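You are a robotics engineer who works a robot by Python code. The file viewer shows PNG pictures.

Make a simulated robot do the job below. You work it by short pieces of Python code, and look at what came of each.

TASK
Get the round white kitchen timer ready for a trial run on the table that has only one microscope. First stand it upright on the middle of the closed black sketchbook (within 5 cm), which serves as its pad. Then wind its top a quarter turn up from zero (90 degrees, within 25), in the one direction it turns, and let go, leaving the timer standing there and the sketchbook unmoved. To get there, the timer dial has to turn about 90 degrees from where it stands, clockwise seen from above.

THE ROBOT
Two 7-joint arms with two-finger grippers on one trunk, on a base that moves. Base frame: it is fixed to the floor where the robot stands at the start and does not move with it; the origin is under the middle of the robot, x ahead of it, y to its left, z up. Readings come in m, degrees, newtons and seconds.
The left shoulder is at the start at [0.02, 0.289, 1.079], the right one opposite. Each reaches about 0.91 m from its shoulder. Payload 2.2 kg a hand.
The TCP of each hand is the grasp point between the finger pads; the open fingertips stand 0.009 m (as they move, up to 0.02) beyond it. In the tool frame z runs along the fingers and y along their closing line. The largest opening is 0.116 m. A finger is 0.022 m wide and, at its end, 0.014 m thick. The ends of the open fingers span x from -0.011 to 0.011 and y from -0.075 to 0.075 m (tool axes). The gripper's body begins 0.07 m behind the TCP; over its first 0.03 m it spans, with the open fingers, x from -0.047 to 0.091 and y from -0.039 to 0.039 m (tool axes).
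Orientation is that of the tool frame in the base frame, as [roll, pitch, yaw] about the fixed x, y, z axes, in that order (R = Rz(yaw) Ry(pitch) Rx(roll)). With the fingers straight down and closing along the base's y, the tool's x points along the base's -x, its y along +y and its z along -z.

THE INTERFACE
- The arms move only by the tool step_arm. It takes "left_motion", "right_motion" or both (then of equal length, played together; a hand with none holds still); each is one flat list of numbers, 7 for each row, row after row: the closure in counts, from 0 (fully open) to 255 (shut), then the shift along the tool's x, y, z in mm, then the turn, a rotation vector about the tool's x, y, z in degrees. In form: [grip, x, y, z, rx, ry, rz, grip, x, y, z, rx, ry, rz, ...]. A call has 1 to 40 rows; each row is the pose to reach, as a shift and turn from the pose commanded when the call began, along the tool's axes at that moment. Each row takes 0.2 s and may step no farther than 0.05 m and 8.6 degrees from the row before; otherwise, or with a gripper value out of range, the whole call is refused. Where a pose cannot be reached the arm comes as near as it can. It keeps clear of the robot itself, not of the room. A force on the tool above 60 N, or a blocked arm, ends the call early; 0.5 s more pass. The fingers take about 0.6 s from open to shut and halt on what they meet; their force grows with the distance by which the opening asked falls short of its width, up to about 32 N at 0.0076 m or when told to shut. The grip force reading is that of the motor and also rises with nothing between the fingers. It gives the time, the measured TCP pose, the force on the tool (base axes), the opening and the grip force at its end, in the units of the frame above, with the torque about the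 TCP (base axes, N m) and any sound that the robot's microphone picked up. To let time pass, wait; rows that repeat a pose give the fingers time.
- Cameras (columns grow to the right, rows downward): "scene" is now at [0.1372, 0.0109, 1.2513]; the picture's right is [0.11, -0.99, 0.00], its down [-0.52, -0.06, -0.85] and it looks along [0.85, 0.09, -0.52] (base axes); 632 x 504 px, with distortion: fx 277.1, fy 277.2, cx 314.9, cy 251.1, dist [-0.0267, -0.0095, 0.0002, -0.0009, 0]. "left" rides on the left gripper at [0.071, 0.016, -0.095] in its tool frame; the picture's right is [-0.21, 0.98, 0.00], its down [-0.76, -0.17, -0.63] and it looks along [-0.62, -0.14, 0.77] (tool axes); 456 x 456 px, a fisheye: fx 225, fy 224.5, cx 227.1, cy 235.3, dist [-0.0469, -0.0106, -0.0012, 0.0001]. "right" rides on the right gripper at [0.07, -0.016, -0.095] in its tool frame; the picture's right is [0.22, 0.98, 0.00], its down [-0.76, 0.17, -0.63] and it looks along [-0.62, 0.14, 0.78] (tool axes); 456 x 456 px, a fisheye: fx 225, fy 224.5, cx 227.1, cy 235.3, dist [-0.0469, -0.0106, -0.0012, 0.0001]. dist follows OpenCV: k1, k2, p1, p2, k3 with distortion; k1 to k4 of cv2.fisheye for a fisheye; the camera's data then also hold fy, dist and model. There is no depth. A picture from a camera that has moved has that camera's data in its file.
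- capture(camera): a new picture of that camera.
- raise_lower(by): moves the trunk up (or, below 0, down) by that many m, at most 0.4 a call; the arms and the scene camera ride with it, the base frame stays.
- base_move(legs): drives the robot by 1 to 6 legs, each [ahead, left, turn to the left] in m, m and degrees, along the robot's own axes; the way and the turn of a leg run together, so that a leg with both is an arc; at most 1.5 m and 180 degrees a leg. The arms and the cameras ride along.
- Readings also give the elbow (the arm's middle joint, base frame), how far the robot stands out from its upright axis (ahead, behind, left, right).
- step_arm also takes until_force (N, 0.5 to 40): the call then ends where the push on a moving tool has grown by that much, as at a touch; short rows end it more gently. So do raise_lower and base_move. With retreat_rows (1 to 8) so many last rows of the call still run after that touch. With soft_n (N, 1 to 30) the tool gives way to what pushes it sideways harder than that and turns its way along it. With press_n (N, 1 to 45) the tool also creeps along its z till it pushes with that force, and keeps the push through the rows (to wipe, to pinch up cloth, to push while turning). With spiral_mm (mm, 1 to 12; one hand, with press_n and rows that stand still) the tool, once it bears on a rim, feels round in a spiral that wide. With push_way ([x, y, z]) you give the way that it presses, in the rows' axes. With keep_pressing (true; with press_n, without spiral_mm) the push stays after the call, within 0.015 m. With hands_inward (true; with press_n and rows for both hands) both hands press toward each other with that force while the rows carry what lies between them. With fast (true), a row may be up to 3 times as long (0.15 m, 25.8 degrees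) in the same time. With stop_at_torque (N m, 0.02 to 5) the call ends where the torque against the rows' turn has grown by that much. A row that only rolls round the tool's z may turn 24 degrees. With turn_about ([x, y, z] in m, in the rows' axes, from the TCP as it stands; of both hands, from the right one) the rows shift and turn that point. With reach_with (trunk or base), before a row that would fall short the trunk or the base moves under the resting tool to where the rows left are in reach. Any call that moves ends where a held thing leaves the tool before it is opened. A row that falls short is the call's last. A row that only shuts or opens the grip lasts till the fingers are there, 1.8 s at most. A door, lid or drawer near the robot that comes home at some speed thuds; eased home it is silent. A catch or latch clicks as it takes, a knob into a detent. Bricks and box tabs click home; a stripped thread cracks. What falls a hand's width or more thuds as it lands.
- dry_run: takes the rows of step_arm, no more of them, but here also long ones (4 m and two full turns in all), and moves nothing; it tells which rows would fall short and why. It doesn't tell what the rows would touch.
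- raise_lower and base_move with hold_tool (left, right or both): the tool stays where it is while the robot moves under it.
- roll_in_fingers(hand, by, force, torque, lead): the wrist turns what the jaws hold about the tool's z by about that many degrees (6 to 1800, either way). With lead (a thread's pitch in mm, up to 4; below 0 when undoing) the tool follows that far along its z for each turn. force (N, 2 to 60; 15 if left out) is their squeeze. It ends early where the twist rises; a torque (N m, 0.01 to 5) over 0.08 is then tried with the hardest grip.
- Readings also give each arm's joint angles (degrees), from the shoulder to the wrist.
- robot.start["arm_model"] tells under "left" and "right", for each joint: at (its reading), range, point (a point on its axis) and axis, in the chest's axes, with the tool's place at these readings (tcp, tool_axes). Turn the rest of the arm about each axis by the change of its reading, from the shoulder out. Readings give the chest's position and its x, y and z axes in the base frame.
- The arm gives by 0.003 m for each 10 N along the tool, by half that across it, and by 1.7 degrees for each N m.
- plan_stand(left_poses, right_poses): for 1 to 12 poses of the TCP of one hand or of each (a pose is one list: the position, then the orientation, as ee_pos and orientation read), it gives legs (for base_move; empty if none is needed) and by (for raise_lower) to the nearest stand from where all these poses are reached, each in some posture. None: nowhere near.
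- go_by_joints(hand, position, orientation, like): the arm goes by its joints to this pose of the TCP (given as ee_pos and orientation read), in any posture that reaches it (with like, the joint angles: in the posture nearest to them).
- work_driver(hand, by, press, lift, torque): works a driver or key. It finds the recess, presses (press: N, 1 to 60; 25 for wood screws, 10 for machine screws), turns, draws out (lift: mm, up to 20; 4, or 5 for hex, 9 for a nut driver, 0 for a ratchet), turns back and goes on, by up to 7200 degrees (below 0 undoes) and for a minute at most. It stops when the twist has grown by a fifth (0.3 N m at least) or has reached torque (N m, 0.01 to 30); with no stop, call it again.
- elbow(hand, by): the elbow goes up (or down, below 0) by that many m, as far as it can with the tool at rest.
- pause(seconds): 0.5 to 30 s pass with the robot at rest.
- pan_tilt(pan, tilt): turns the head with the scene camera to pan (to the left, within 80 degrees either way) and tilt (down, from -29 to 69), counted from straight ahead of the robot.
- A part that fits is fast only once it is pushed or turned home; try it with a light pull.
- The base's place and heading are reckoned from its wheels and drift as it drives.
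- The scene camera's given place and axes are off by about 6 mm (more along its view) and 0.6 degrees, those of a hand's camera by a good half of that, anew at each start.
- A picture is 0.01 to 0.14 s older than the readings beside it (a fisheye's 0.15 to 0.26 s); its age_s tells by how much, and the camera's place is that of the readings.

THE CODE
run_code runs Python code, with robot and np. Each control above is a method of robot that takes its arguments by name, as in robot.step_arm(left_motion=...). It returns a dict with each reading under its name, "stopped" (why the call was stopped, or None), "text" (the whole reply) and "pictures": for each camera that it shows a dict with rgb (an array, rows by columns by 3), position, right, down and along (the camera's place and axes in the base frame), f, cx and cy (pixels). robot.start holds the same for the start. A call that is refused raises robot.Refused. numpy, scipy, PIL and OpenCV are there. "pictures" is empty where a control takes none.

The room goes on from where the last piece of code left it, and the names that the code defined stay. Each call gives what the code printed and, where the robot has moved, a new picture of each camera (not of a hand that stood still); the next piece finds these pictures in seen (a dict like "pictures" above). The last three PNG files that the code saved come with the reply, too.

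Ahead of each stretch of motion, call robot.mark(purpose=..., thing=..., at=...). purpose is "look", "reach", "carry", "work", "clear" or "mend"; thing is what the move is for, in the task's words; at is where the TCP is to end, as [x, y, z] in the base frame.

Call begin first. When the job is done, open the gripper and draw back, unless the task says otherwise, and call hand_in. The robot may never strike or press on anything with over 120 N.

Request:
begin()

```text
The code runs in /workdir/runs/start0.
time_s: 0.0
left_ee_pos: [0.4904, 0.2177, 0.9858]
left_orientation: [-179.9, -0.1, -180.0]
left_contact_force: [0.7, 0.6, -0.2]
left_wrist_torque: [0.0, 0.0, 0.04]
left_grip_width: 0.1141
left_grip_force: 0.1
left_joint angles: [152.9, -2.7, 8.9, 102.9, -2.2, -49.8, 10.5]
left_elbow: [0.2153, 0.2655, 1.3883]
right_ee_pos: [0.3929, -0.0788, 0.9796]
right_orientation: [179.9, 0.0, -179.9]
right_contact_force: [-0.2, 0.6, 0.4]
right_wrist_torque: [-0.03, 0.02, -0.02]
right_grip_width: 0.1143
right_grip_force: 0.0
right_joint angles: [155.1, -1.1, 35.3, 113.3, -18.5, -46.8, 45.9]
right_elbow: [0.196, -0.2639, 1.3976]
trunk travel left (down, up): [-0.223, 0.267]
robot x, y, heading: [0.004, 0.0012, 0.1]
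stands out: [0.541, 0.274, 0.349, 0.355]
chest position: [0.0037, 0.0009, 1.0791]
chest axes: [[1.0, 0.0, -0.0036], [0.0, 1.0, -0.0005], [0.0036, 0.0005, 1.0]]
head pan, tilt: [6.2, 31.2]
at 0 s; pictures: scene, right, left
```

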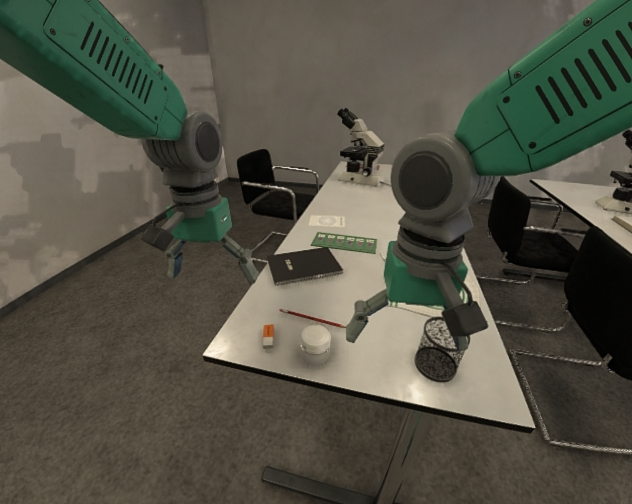

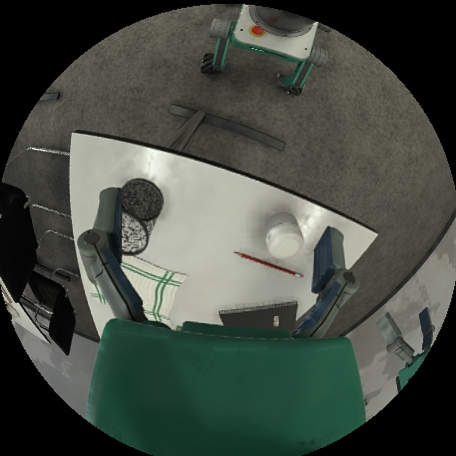

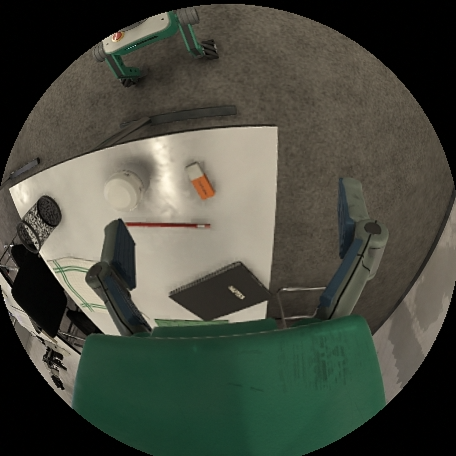

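```python
from PIL import Image
import cv2
S=robot.start
print(S.keys())
P=S['pictures']
for k,v in P.items():
    print(k,{a:b for a,b in v.items() if a!='rgb'})
def crop(p,box,name,s=6):
    im=Image.fromarray(np.asarray(p['rgb']).astype(np.uint8)).crop(box)
    im=im.resize((im.width*s,im.height*s),Image.BICUBIC); im.save(name)
crop(P['scene'],(240,220,400,380),'a.png')
crop(P['left'],(80,140,280,340),'b.png',5)
crop(P['right'],(200,180,360,340),'c.png')
print(S['arm_model'])
```

```text
dict_keys(['stopped', 'text', 'time_s', 'left_ee_pos', 'left_orientation', 'left_contact_force', 'left_wrist_torque', 'left_grip_width', 'left_grip_force', 'left_joint angles', 'left_elbow', 'right_ee_pos', 'right_orientation', 'right_contact_force', 'right_wrist_torque', 'right_grip_width', 'right_grip_force', 'right_joint angles', 'right_elbow', 'trunk travel left (down, up)', 'robot x, y, heading', 'stands out', 'chest position', 'chest axes', 'head pan, tilt', 'pictures', 'arm_model'])
scene {'position': array([0.1372, 0.0109, 1.2513]), 'right': array([ 1.088e-01, -9.941e-01,  1.000e-04]), 'down': array([-0.5174, -0.0568, -0.8539]), 'along': array([ 0.8488,  0.0929, -0.5205]), 'f': 277.1, 'cx': 314.9, 'cy': 251.1, 'fy': 277.2, 'dist': array([-0.0267, -0.0095,  0.0002, -0.0009,  0.    ]), 'model': 'radial', 'age_s': 0.048}
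right {'position': array([ 0.3219, -0.0951,  1.0764]), 'right': array([-0.214 ,  0.9768,  0.0016]), 'down': array([0.7577, 0.1651, 0.6314]), 'along': array([ 0.6165,  0.1364, -0.7755]), 'f': 225.0, 'cx': 227.1, 'cy': 235.3, 'fy': 224.5, 'dist': array([-0.0469, -0.0106, -0.0012,  0.0001]), 'model': 'fisheye', 'age_s': 0.188}
left {'position': array([0.4197, 0.2346, 1.081 ]), 'right': array([2.154e-01, 9.766e-01, 4.000e-04]), 'down': array([ 0.7567, -0.1671,  0.632 ]), 'along': array([ 0.6172, -0.1359, -0.775 ]), 'f': 225.0, 'cx': 227.1, 'cy': 235.3, 'fy': 224.5, 'dist': array([-0.0469, -0.0106, -0.0012,  0.0001]), 'model': 'fisheye', 'age_s': 0.174}
{'left': {'at': [152.92, -2.69, 8.88, 102.94, -2.21, -49.77, 10.55], 'range': [[-66.0, 170.0], [-23.0, 147.0], [-147.0, 147.0], [2.0, 144.0], [-164.0, 164.0], [-115.0, 115.0], [-172.0, 172.0]], 'point': [[0.0161, 0.2151, 0.0012], [0.0161, 0.288, 0.0012], [0.0654, 0.2828, 0.0985], [0.208, 0.2659, 0.3114], [0.309, 0.2484, 0.2664], [0.4814, 0.2166, 0.1199], [0.4817, 0.2166, 0.0649]], 'axis': [[0.0, -1.0, -0.0005], [-0.892, -0.0002, 0.4521], [-0.4516, 0.0475, -0.891], [0.1587, 0.9869, -0.0279], [-0.7546, 0.1394, 0.6412], [-0.1831, -0.9831, -0.0017], [-0.0062, -0.0006, 1.0]], 'slides': [False, False, False, False, False, False, False], 'tcp': [0.4827, 0.2167, -0.0877], 'tool_axes': [[-1.0, 0.0001, -0.0062], [0.0001, 1.0, 0.0006], [0.0062, 0.0006, -1.0]]}, 'right': {'at': [155.05, -1.07, 35.35, 113.29, -18.54, -46.78, 45.92], 'range': [[-66.0, 170.0], [-23.0, 147.0], [-147.0, 147.0], [2.0, 144.0], [-164.0, 164.0], [-115.0, 115.0], [-172.0, 172.0]], 'point': [[0.0161, -0.2162, 0.001], [0.0161, -0.2891, 0.0009], [0.0618, -0.2872, 0.1001], [0.1915, -0.2644, 0.3205], [0.2675, -0.2004, 0.269], [0.3842, -0.0806, 0.1133], [0.3846, -0.0806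, 0.0583]], 'axis': [[0.0, -1.0, -0.0005], [0.9082, 0.0002, -0.4185], [0.4185, 0.0182, 0.9081], [-0.5318, 0.8154, 0.2288], [0.5109, 0.5243, -0.6813], [0.719, -0.695, 0.0043], [0.0065, 0.0005, -1.0]], 'slides': [False, False, False, False, False, False, False], 'tcp': [0.3856, -0.0805, -0.0943], 'tool_axes': [[-1.0, -0.0008, -0.0065], [-0.0008, 1.0, 0.0005], [0.0065, 0.0005, -1.0]]}}
at 0 s; pictures: a.png, b.png, c.png
```

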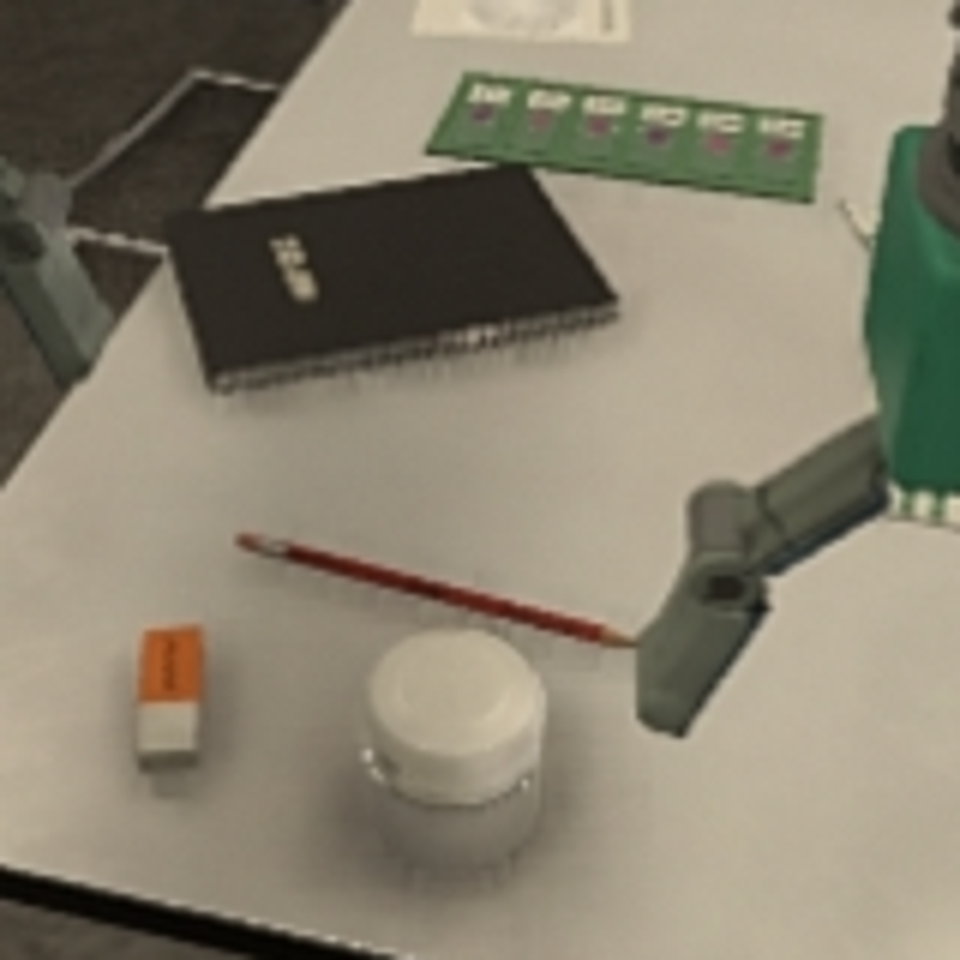

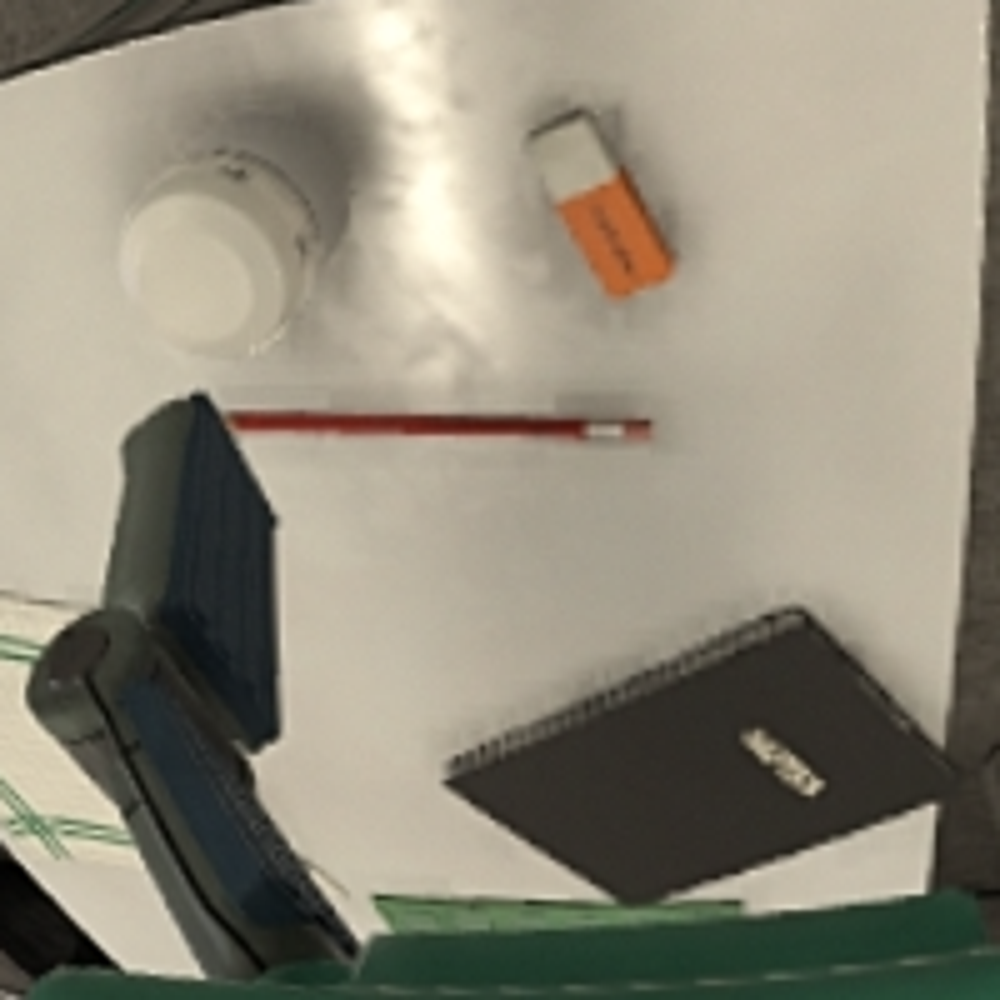

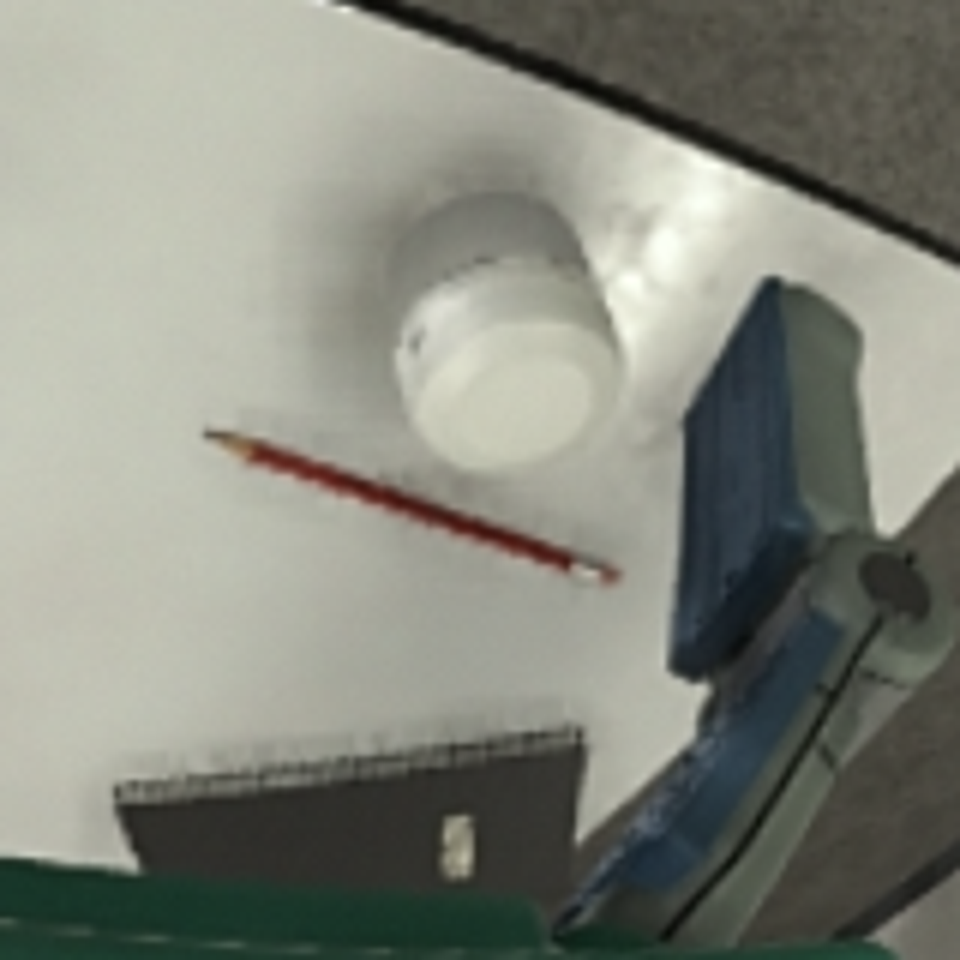

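```python
from scipy.spatial.transform import Rotation as Rot
from scipy.optimize import least_squares
def KD(p):
    return np.array([[p['f'],0,p['cx']],[0,p['fy'],p['cy']],[0,0,1.]]), np.array(p['dist'],float)
def Rc(p): return np.array([p['right'],p['down'],p['along']]).T
def ray(p,uv):
    K,D=KD(p); a=np.array(uv,float).reshape(-1,1,2)
    n=(cv2.fisheye.undistortPoints(a,K,D) if p['model']=='fisheye' else cv2.undistortPoints(a,K,D)).reshape(2)
    d=Rc(p)@np.array([n[0],n[1],1]); return np.array(p['position']),d/np.linalg.norm(d)
def proj(p,X):
    K,D=KD(p); X=np.atleast_2d(X); c=(X-np.array(p['position']))@Rc(p)
    if p['model']=='fisheye':
        r=np.hypot(c[:,0],c[:,1]); th=np.arctan2(r,c[:,2]); td=th*(1+D[0]*th**2+D[1]*th**4+D[2]*th**6+D[3]*th**8)
        return np.c_[K[0,0]*td*c[:,0]/r+K[0,2],K[1,1]*td*c[:,1]/r+K[1,2]]
    return cv2.projectPoints(c.reshape(-1,1,3),np.zeros(3),np.zeros(3),K,D)[0].reshape(-1,2)
def tri(obs):
    A=np.zeros((3,3));b=np.zeros(3);rs=[]
    for p,uv in obs:
        o,d=ray(p,uv);M=np.eye(3)-np.outer(d,d);A+=M;b+=M@o;rs.append((o,M))
    X=np.linalg.solve(A,b); return X.round(4),[round(float(np.linalg.norm(M@(X-o))),4) for o,M in rs]
def onz(p,uv,z):
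    o,d=ray(p,uv);return o+d*(z-o[2])/d[2]
a=lambda x,y:(P['scene'],(240+x/6-.5,220+y/6-.5))
b=lambda x,y:(P['left'],(80+x/5-.5,140+y/5-.5))
c=lambda x,y:(P['right'],(200+x/6-.5,180+y/6-.5))
print('timer top',tri([a(457,685),b(193,288),c(522,402)]))
print('pencil end',tri([a(237,541),b(652,430),c(620,577)]))
print('pencil tip',tri([a(636,643),c(205,433)]))
print('book NL',tri([a(210,375),b(805,617),c(581,742)]))
print('book NR',tri([a(619,297),b(445,779),c(117,803)]))
print('book FL',tri([a(163,216),b(964,783)]))
print('book FR',tri([a(528,164),b(630,908)]))
print('table corner L',tri([(P['scene'],(203,355)),(P['left'],(277,126)),(P['right'],(377,234))]))
print('table corner R',tri([(P['scene'],(534,427)),(P['left'],(9,189)),(P['right'],(71,133))]))
print('eraser',tri([a(203,625),b(618,298)]))
```

```text
timer top (array([0.5264, 0.0492, 0.8182]), [0.0028, 0.0018, 0.0034])
pencil end (array([0.6472, 0.1546, 0.7611]), [0.0039, 0.0016, 0.0039])
pencil tip (array([ 0.6354, -0.0116,  0.7311]), [0.0012, 0.0012])
book NL (array([0.755 , 0.1908, 0.7616]), [0.0044, 0.0028, 0.0045])
book NR (array([ 0.8268, -0.002 ,  0.7694]), [0.0043, 0.0026, 0.0037])
book FL (array([0.8652, 0.2458, 0.7782]), [0.0001, 0.0001])
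book FR (array([0.948 , 0.0566, 0.776 ]), [0.0017, 0.0017])
table corner L (array([0.4988, 0.2925, 0.7519]), [0.0009, 0.0042, 0.005])
table corner R (array([ 0.4082, -0.3393,  0.7591]), [0.0021, 0.0035, 0.0052])
eraser (array([0.587 , 0.1582, 0.7697]), [0.0007, 0.0007])
at 0 s; pictures: none, as the robot has not moved
```

```python
def avg(cam,n=6):
    ps=[robot.capture(camera=cam)['pictures'][cam] for i in range(n)]
    p=dict(ps[-1]); p['rgb']=np.mean([np.asarray(q['rgb'],float) for q in ps],0); return p
A0={k:avg(k,5) for k in ['scene','left','right']}
def cropim(p,box,s,enh=True):
    x=np.asarray(p['rgb'],np.float32)[box[1]:box[3],box[0]:box[2]]
    x=cv2.resize(x,None,fx=s,fy=s,interpolation=cv2.INTER_CUBIC)
    if enh:
        lo,hi=np.percentile(x,[0.5,99.8]); x=(x-lo)/(hi-lo)*255
    return np.clip(x,0,255).astype(np.uint8)
Image.fromarray(cropim(A0['scene'],(286,314,346,374),15)).save('a.png')
Image.fromarray(cropim(A0['left'],(96,158,156,218),15)).save('b.png')
Image.fromarray(cropim(A0['right'],(254,205,314,265),15)).save('c.png')
for uv in [(265,467),(262,480),(378,497)]: print('foot',onz(P['scene'],uv,0.03))
for uv in [(207,62),(296,84)]: print('wheel',onz(P['right'],uv,0.05))
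for uv in [(170,106),(285,143)]: print('foot',onz(P['right'],uv,0.03))
print(robot.plan_stand(left_poses=[[0.85,0.122,0.81,180,0,180],[0.85,0.122,0.81,180,0,90],[0.85,0.122,0.9,180,0,90]])['text'])
```

```text
foot [0.56173395 0.24500306 0.03      ]
foot [0.51975566 0.24537731 0.03      ]
foot [ 0.51287762 -0.17071624  0.03      ]
wheel [ 0.22033686 -0.20373434  0.05      ]
wheel [0.22171777 0.19877787 0.05      ]
foot [ 0.46176934 -0.33048124  0.03      ]
foot [0.53145171 0.23880968 0.03      ]
legs: [[0.15, 0.0, 0.0], [0.0, 0.0, -30.0]]
by: 0.0
at 0 s; pictures: scene, a.png, b.png, c.png
```

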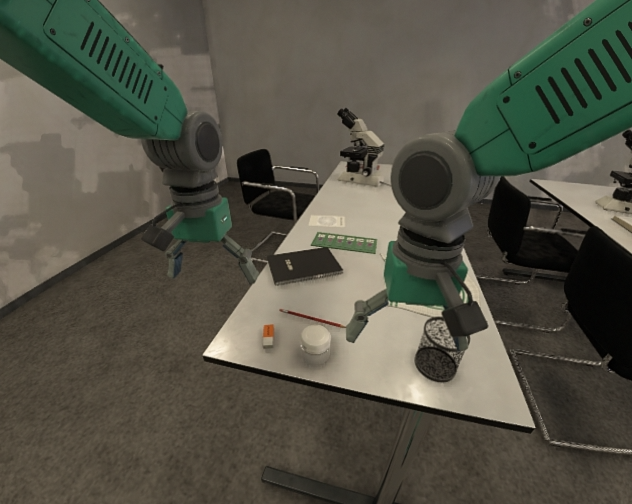

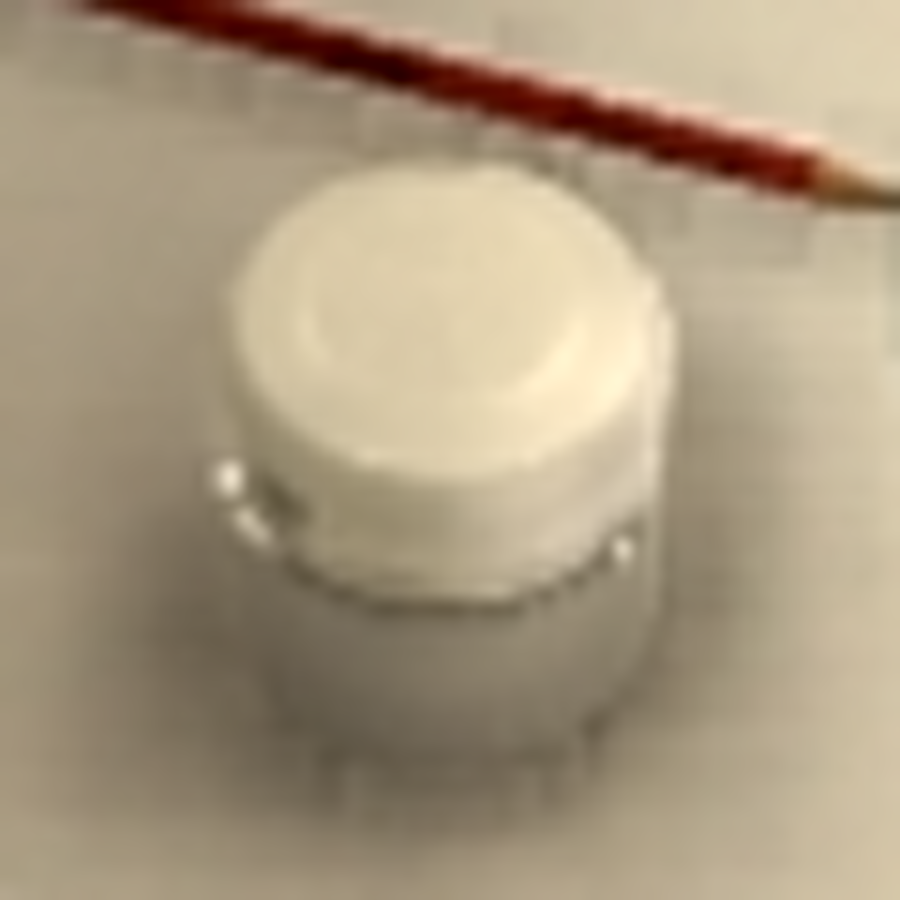

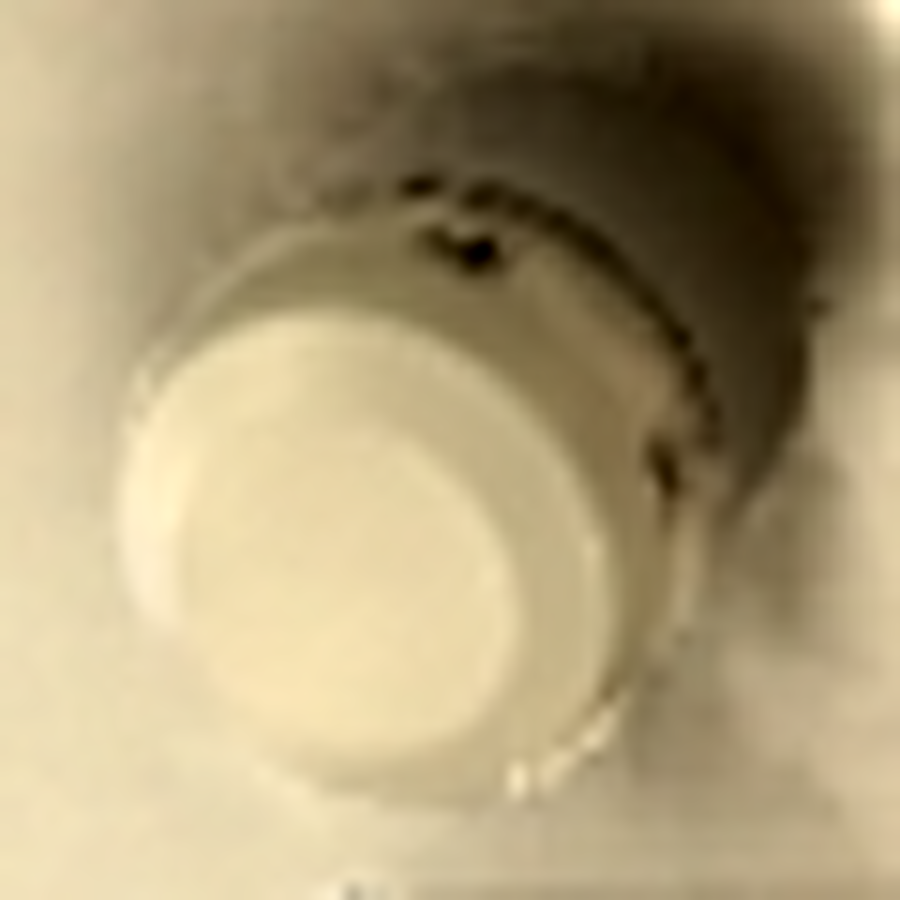

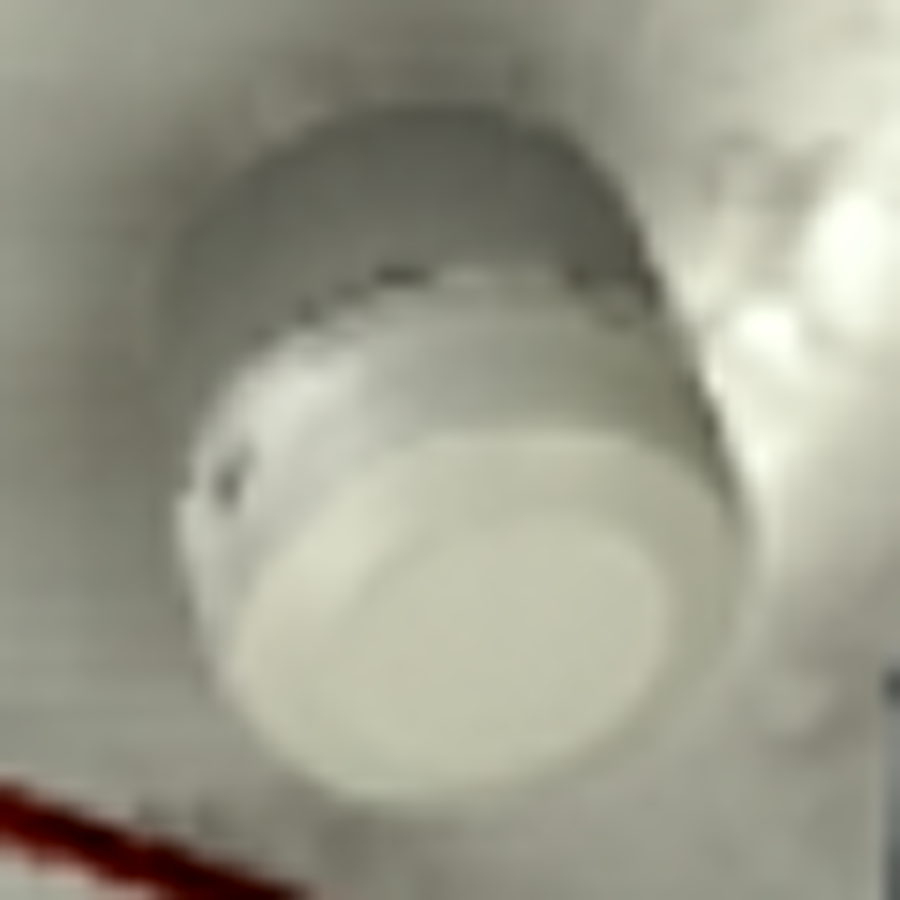

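```python
def pert(p,x):
    q=dict(p);R=Rot.from_rotvec(x[3:]).as_matrix()@Rc(p)
    q['position']=np.array(p['position'])+x[:3];q['right'],q['down'],q['along']=R.T;return q
cams=['scene','left','right']
U=lambda f,x,y:f(x,y)[1]
pts={'pe':{0:U(a,237,541),1:U(b,652,430),2:U(c,620,577)},'pt':{0:U(a,636,643),2:U(c,205,433)},
'NL':{0:U(a,210,375),1:U(b,805,617),2:U(c,581,742)},'NR':{0:U(a,619,297),1:U(b,445,779),2:U(c,117,803)},
'FL':{0:U(a,163,216),1:U(b,964,783)},'FR':{0:U(a,528,164),1:U(b,630,908)},
'tL':{0:(203,355),1:(277,126),2:(377,234)},'tR':{0:(534,427),1:(9,189),2:(71,133)},'er':{0:U(a,203,625),1:U(b,618,298)}}
del pts['pt']
org=[(286,314),(96,158),(254,205)]
circ={'top':{0:[(305,310),(580,320),(450,405)],1:[(175,550),(520,610),(350,755),(340,420),(470,500)],2:[(340,640),(670,610),(560,515),(480,750),(420,555)]},
'sh':{0:[(235,310),(450,162),(450,480),(320,440),(570,440),(645,330),(320,195),(580,205)],1:[(120,510),(320,312),(500,385),(612,600),(190,365),(400,805)],2:[(235,660),(330,505),(520,428),(680,465),(380,800)]},
'seam':{0:[(300,570),(380,603),(480,607),(570,575),(635,520)],1:[(330,205),(420,187),(520,203),(620,268),(690,360),(712,430)],2:[(265,340),(320,305),(400,275),(590,275)]},
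'bot':{0:[(450,765),(590,725),(320,725)],1:[(540,70),(700,115),(800,260),(795,390)],2:[(430,103),(570,145),(270,160),(175,250)]}}
names=list(pts)
X0=np.concatenate([np.zeros(18)]+[tri([(P[cams[i]],uv) for i,uv in pts[n].items()])[0] for n in names]+[[0.526,0.049, .818,.02,.812,.029,.785,.032,.755,.03]])
def res(x):
    C=[pert(P[k],x[6*i:6*i+6]) for i,k in enumerate(cams)];r=[]
    for i,s in enumerate([1,.6,.6]): r+=list(x[6*i:6*i+3]/(.004*s))+list(x[6*i+3:6*i+6]/np.radians(.4*s))
    for j,n in enumerate(names):
        for i,uv in pts[n].items(): r+=list((proj(C[i],x[18+3*j:21+3*j])[0]-uv)/.6)
    t=x[-10:]
    for j,n in enumerate(circ):
        for i,l in circ[n].items():
            for u,v in l:
                X=onz(C[i],(org[i][0]+u/15-.5,org[i][1]+v/15-.5),t[2+2*j]);r.append((np.linalg.norm(X[:2]-t[:2])-t[3+2*j])/.001)
    z=lambda n:x[20+3*names.index(n)]
    r+=[(z('tL')-z('tR'))/.001,(z('NL')-z('NR'))/.001,(z('FL')-z('NR'))/.001,(z('FR')-z('NR'))/.001,(z('pe')-.0035-z('tL'))/.001]
    return np.array(r)
s=least_squares(res,X0,x_scale=.01);print(s.cost)
print(s.x[:18].reshape(3,6).round(4));print(dict(zip(names,s.x[18:-10].reshape(-1,3).round(4))));print(s.x[-10:].round(4))
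BA=s.x.copy()
bk=s.x[18:-10].reshape(-1,3)[1:5];print('book',bk.mean(0))
```

```text
27.281097710237137
[[ 0.0011  0.0003  0.0025 -0.0021  0.0015 -0.0037]
 [ 0.0029 -0.0018 -0.0018 -0.0029 -0.0007  0.003 ]
 [-0.0032  0.0017  0.0009  0.0031  0.0014  0.0019]]
{'pe': array([0.6454, 0.1539, 0.7637]), 'NL': array([0.7462, 0.1887, 0.7695]), 'NR': array([ 0.8263, -0.0017,  0.7699]), 'FL': array([0.8786, 0.2453, 0.7701]), 'FR': array([0.9608, 0.053 , 0.77  ]), 'tL': array([0.4956, 0.2886, 0.7595]), 'tR': array([ 0.4086, -0.341 ,  0.7591]), 'er': array([0.5896, 0.1565, 0.7692])}
[0.5258 0.051  0.8212 0.0183 0.818  0.0274 0.7939 0.0301 0.7624 0.03  ]
book [0.85297357 0.12130442 0.76988872]
at 0 s; pictures: none, as the robot has not moved
```

```python
last=S
def pose(r,h='left'): return np.array(r[h+'_ee_pos']),Rot.from_euler('xyz',r[h+'_orientation'],degrees=True)
def down(yaw): return Rot.from_euler('xyz',[180,0,180+yaw],degrees=True)
def rows_to(r,ctrl,R1,n,g,h='left',ease=True):
    # bezier from the present pose through control points
    p0,R0=pose(r,h);cp=[p0]+[np.array(x,float) for x in ctrl];rv=(R0.inv()*R1).as_rotvec(degrees=True);out=[]
    for i in range(1,n+1):
        t=i/n;t=(0.5-0.5*np.cos(np.pi*t))*.8+.2*t if ease else t
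        q=cp
        while len(q)>1:q=[q[k]*(1-t)+q[k+1]*t for k in range(len(q)-1)]
        gg=g if np.isscalar(g) else g[0]+(g[1]-g[0])*t
        out+=[float(gg)]+list(R0.inv().apply(q[0]-p0)*1000)+list(rv*t)
    return [float(x) for x in out]
tgt=[0.526,0.051,0.868]
robot.mark(purpose='reach',thing='round white kitchen timer',at=[0.526,0.051,0.815])
last=robot.step_arm(left_motion=rows_to(last,[[0.526,0.051,0.95],tgt],down(0),9,0))
print(last['text'])
L1=avg('left',4)
im=cropim(L1,(128,100,328,300),5)
def drawc(im,p,box,s,c,z,r,col):
    th=np.linspace(0,2*np.pi,60);uv=proj(p,np.c_[c[0]+r*np.cos(th),c[1]+r*np.sin(th),0*th+z])
    for u,v in uv: cv2.circle(im,(int((u+.5-box[0])*s),int((v+.5-box[1])*s)),1,col,-1)
Image.fromarray(im).save('a.png')
t=BA[-10:]
for j in range(4): drawc(im,L1,(128,100),5,t[:2],t[2+2*j],t[3+2*j],(255,0,0))
Image.fromarray(im).save('b.png')
```

```text
time_s: 3.0
left_ee_pos: [0.5247, 0.0512, 0.8702]
left_orientation: [-179.9, -0.1, -180.0]
left_contact_force: [0.2, 0.5, 0.3]
left_wrist_torque: [-0.02, 0.0, 0.03]
left_grip_width: 0.1141
left_grip_force: 0.0
left_joint angles: [132.1, -13.3, 23.4, 86.4, -12.5, -45.4, 34.2]
left_elbow: [0.301, 0.1943, 1.2911]
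right_ee_pos: [0.3925, -0.0796, 0.9806]
right_orientation: [179.9, -0.1, -179.9]
right_contact_force: [-0.1, -0.8, -0.5]
right_wrist_torque: [-0.01, -0.03, 0.0]
right_grip_width: 0.1143
right_grip_force: 0.0
right_joint angles: [155.1, -1.0, 35.3, 113.3, -18.5, -46.8, 45.9]
right_elbow: [0.196, -0.2639, 1.3976]
left joints allow a turn about the tool's z of: [240.0, -20.0]
trunk travel left (down, up): [-0.223, 0.267]
robot x, y, heading: [0.004, 0.0012, 0.1]
stands out: [0.583, 0.274, 0.357, 0.356]
chest position: [0.0036, -0.0008, 1.078]
chest axes: [[1.0, 0.0, -0.0039], [0.0, 1.0, 0.0004], [0.0039, -0.0004, 1.0]]
head pan, tilt: [6.2, 31.2]
at 3 s; pictures: scene, left, a.png, b.png
```

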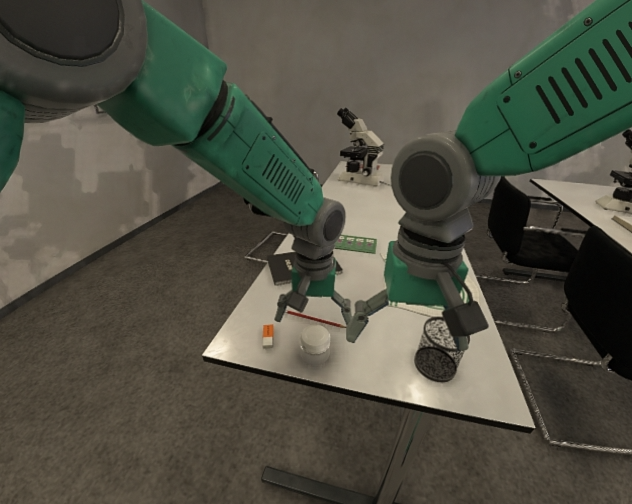

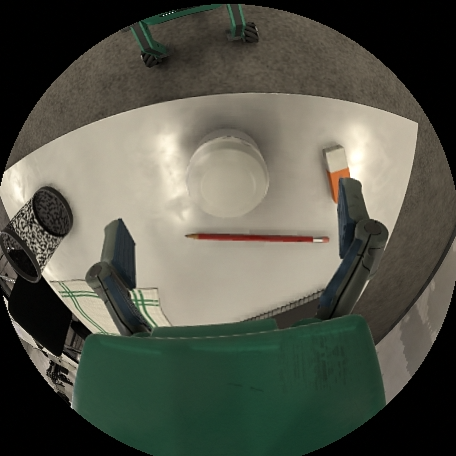

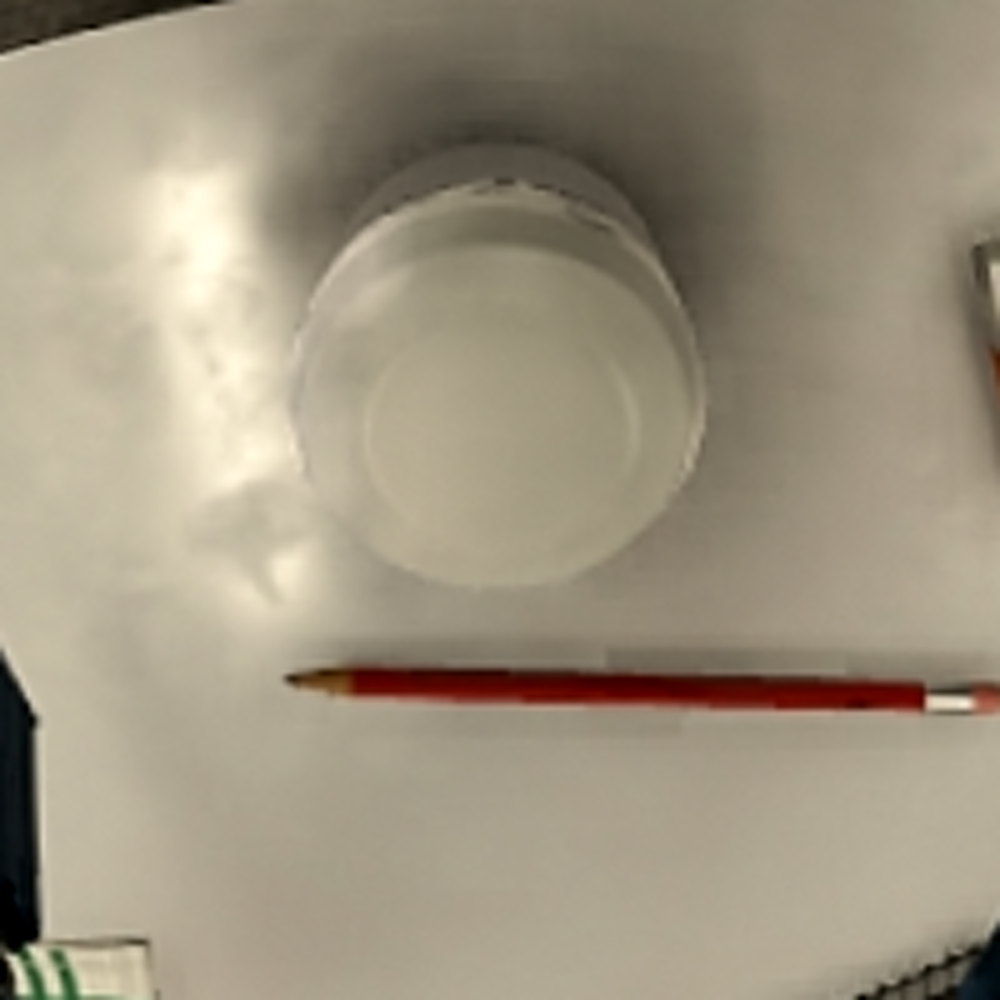

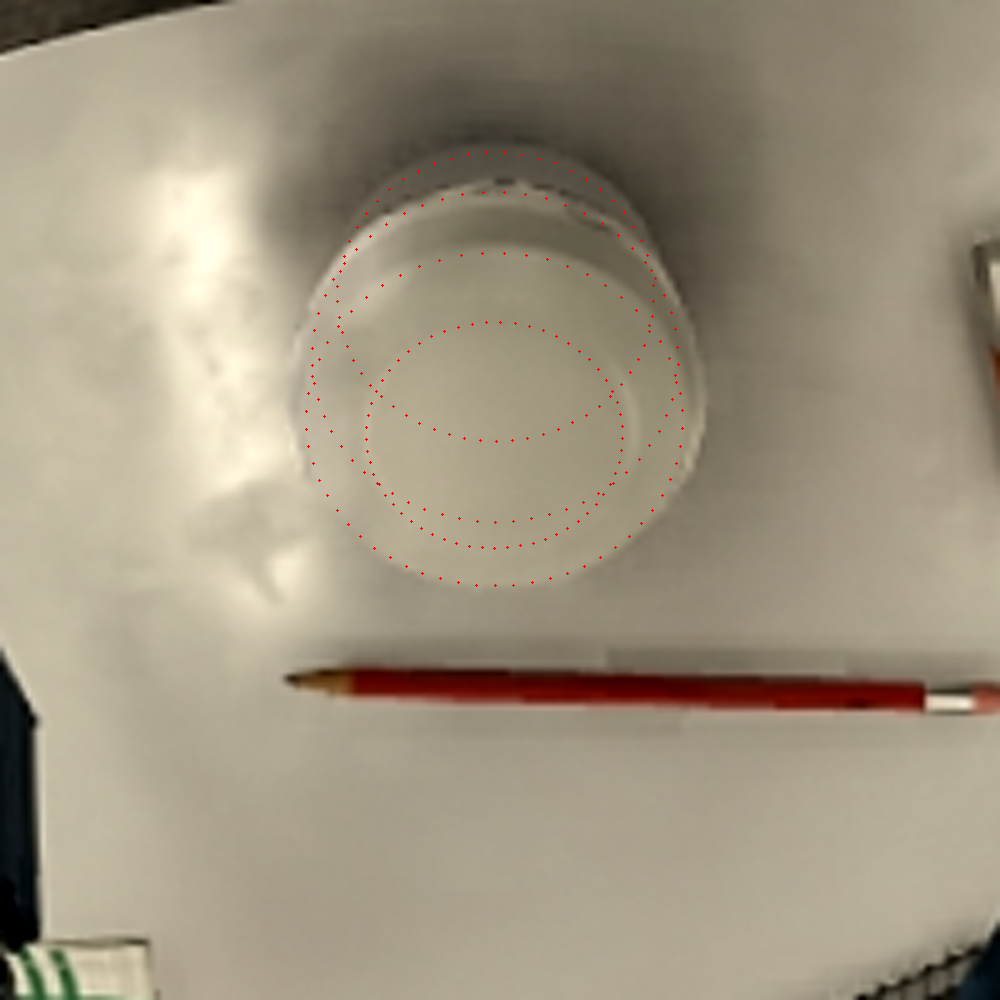

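```python
d=lambda x,y:(128+x/5-.5,100+y/5-.5)
Image.fromarray(cropim(L1,(300,100,440,260),6)).save('a.png')
R1=avg('right',4);S1=avg('scene',4)
Image.fromarray(cropim(R1,(230,180,390,340),6)).save('b.png')
Image.fromarray(cropim(S1,(265,270,365,370),9)).save('c.png')
for n,z,l in [('top',.821,[(367,435),(637,430),(510,550),(600,350),(400,355)]),('sh',.818,[(500,243),(620,277),(690,390),(500,590),(380,545),(640,528),(385,280)]),('wide',.805,[(292,400),(706,400),(500,203),(330,280),(665,280)]),('seam',.794,[(500,181),(400,207),(590,203),(370,226)]),('bot',.762,[(500,140),(600,172),(400,172),(645,222)])]:
    Q=np.array([onz(L1,d(*uv),z)[:2] for uv in l])
    f=least_squares(lambda x:np.linalg.norm(Q-x[:2],axis=1)-x[2],[.526,.05,.03]);print(n,f.x.round(4))
p0,R0=pose(last)
for y in(-.058,.058):
    for x in (-.011,.011):
        X=p0+R0.apply([x,y,.009]);print(x,y,proj(L1,X).round(1),proj(R1,X).round(1),proj(S1,X).round(1))
```

```text
top [0.5257 0.0521 0.0192]
sh [0.5253 0.052  0.028 ]
wide [0.5272 0.0512 0.0325]
seam [0.5251 0.0516 0.0312]
bot [0.5243 0.0522 0.0306]
-0.011 -0.058 [[143.7 248. ]] [[256.1 265. ]] [[345.7 316.6]]
0.011 -0.058 [[129.  221.7]] [[261.  253.9]] [[345.5 325. ]]
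-0.011 0.058 [[324.7 217.1]] [[324.3 273.5]] [[287.1 312.2]]
0.011 0.058 [[325.7 184.8]] [[330.9 264. ]] [[284.9 320.2]]
at 3 s; pictures: a.png, b.png, c.png
```

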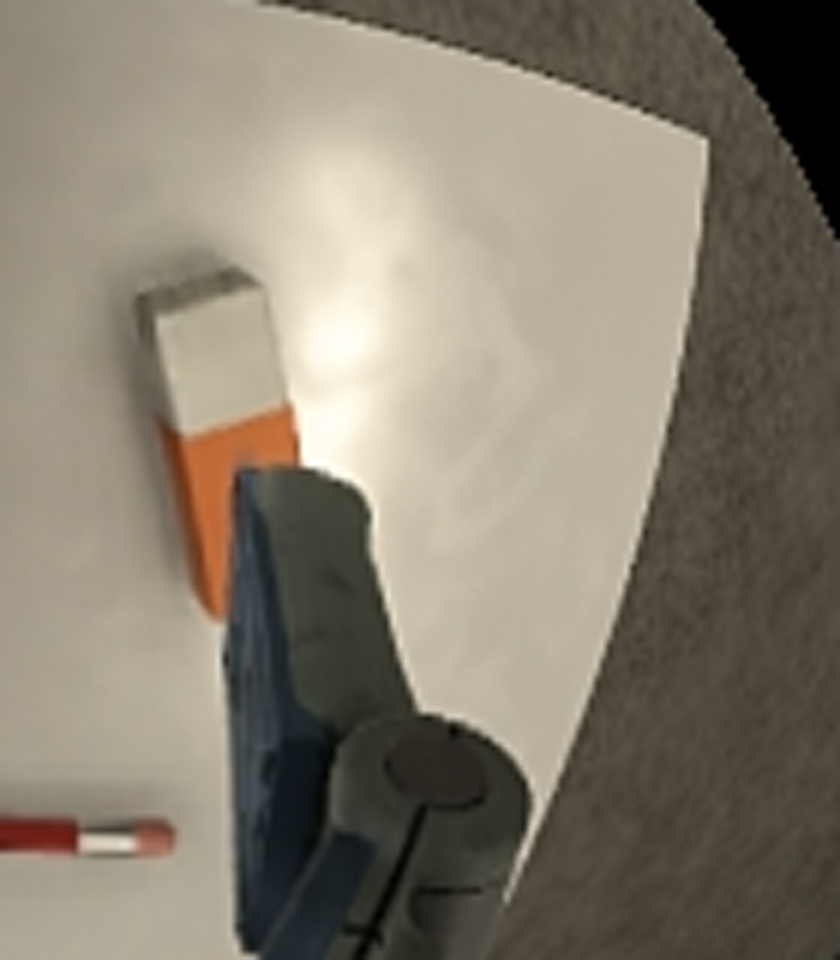

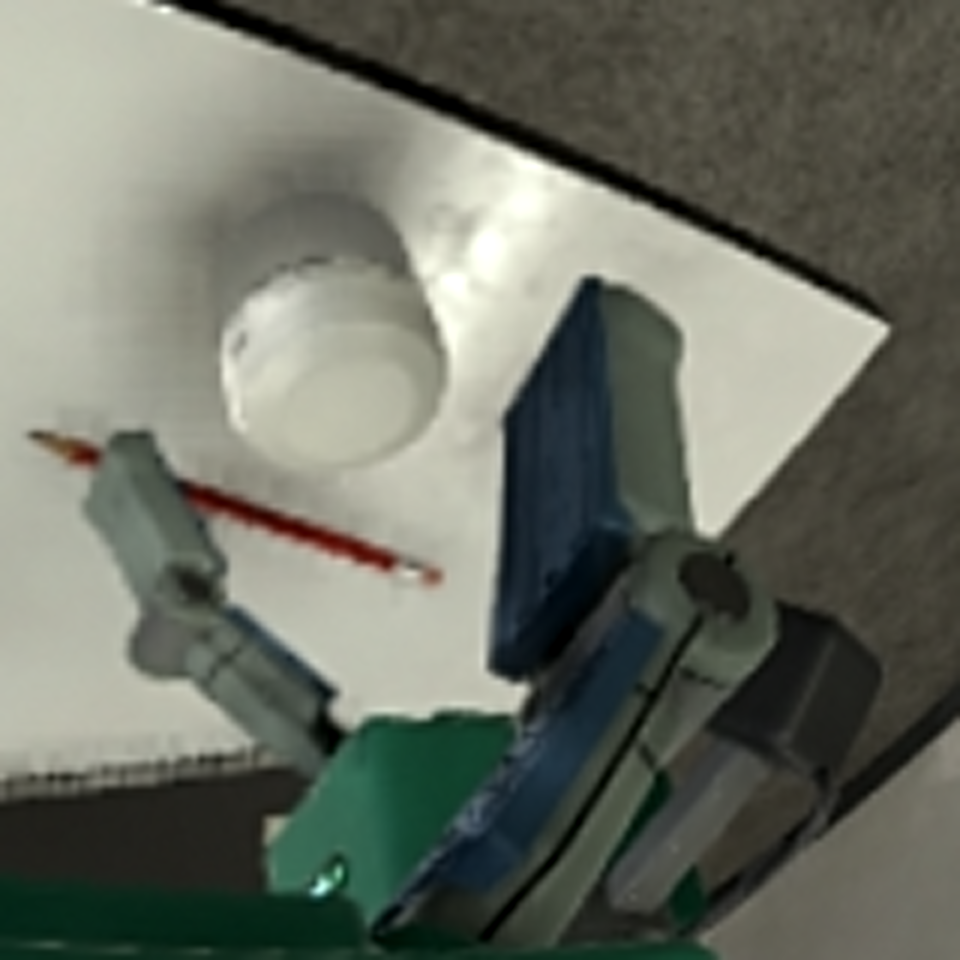

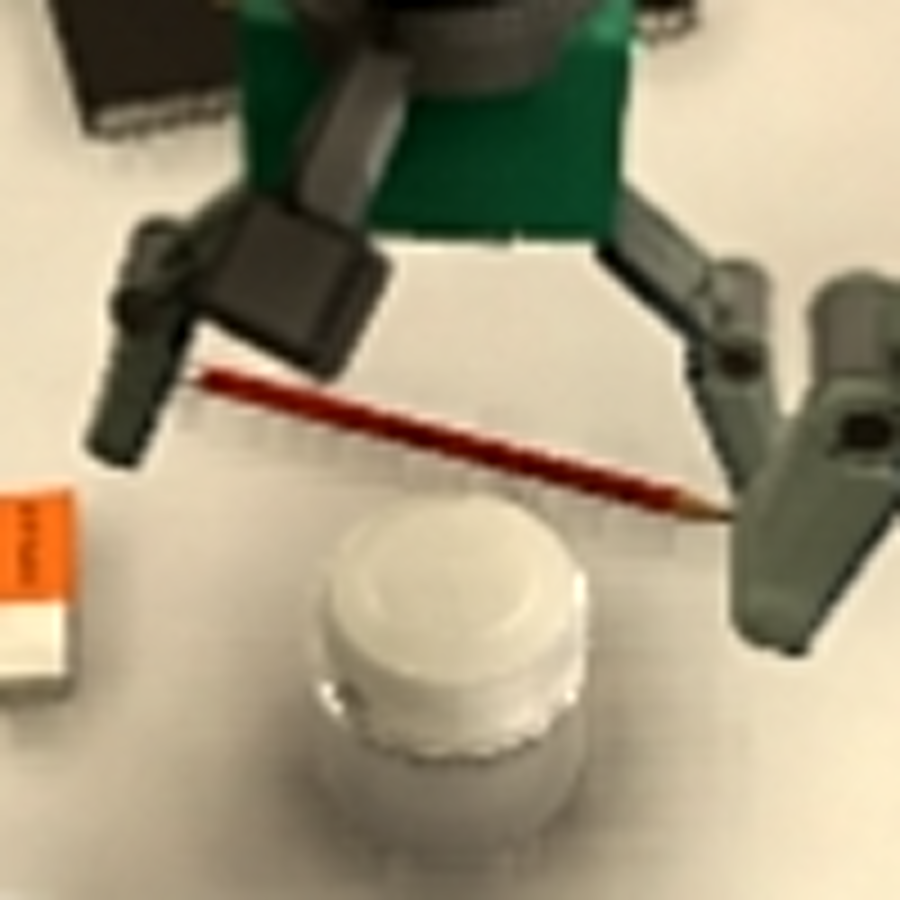

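```python
robot.mark(purpose='reach',thing='round white kitchen timer',at=[0.5257,0.0515,0.814])
last=robot.step_arm(left_motion=rows_to(last,[[0.5257,0.0515,0.814]],down(0),5,(0,70)))
print(last['text'])
L2=avg('left',4);R2=avg('right',4);S2=avg('scene',4)
Image.fromarray(cropim(L2,(108,110,358,360),4)).save('a.png')
Image.fromarray(cropim(R2,(240,190,340,290),9)).save('b.png')
Image.fromarray(cropim(S2,(265,280,365,380),9)).save('c.png')
```

```text
time_s: 4.4
left_ee_pos: [0.5248, 0.0508, 0.8128]
left_orientation: [179.7, 0.3, -179.9]
left_contact_force: [-1.7, -0.4, 0.5]
left_wrist_torque: [0.0, -0.02, 0.0]
left_grip_width: 0.0822
left_grip_force: 0.0
left_joint angles: [126.1, -15.7, 20.8, 85.4, -13.1, -39.9, 34.8]
left_elbow: [0.3217, 0.1766, 1.2597]
right_ee_pos: [0.3925, -0.0797, 0.9806]
right_orientation: [179.9, -0.1, -179.8]
right_contact_force: [1.1, -0.2, 1.0]
right_wrist_torque: [0.01, 0.0, -0.02]
right_grip_width: 0.1143
right_grip_force: 0.1
right_joint angles: [155.1, -1.1, 35.3, 113.3, -18.5, -46.8, 45.9]
right_elbow: [0.196, -0.2639, 1.3976]
left joints allow a turn about the tool's z of: [240.0, -20.0]
trunk travel left (down, up): [-0.223, 0.267]
robot x, y, heading: [0.004, 0.0012, 0.1]
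stands out: [0.584, 0.274, 0.359, 0.356]
chest position: [0.0036, -0.0009, 1.078]
chest axes: [[1.0, 0.0, -0.004], [0.0, 1.0, 0.0005], [0.004, -0.0005, 1.0]]
head pan, tilt: [6.2, 31.2]
at 4 s; pictures: scene, left, a.png, b.png, c.png
```

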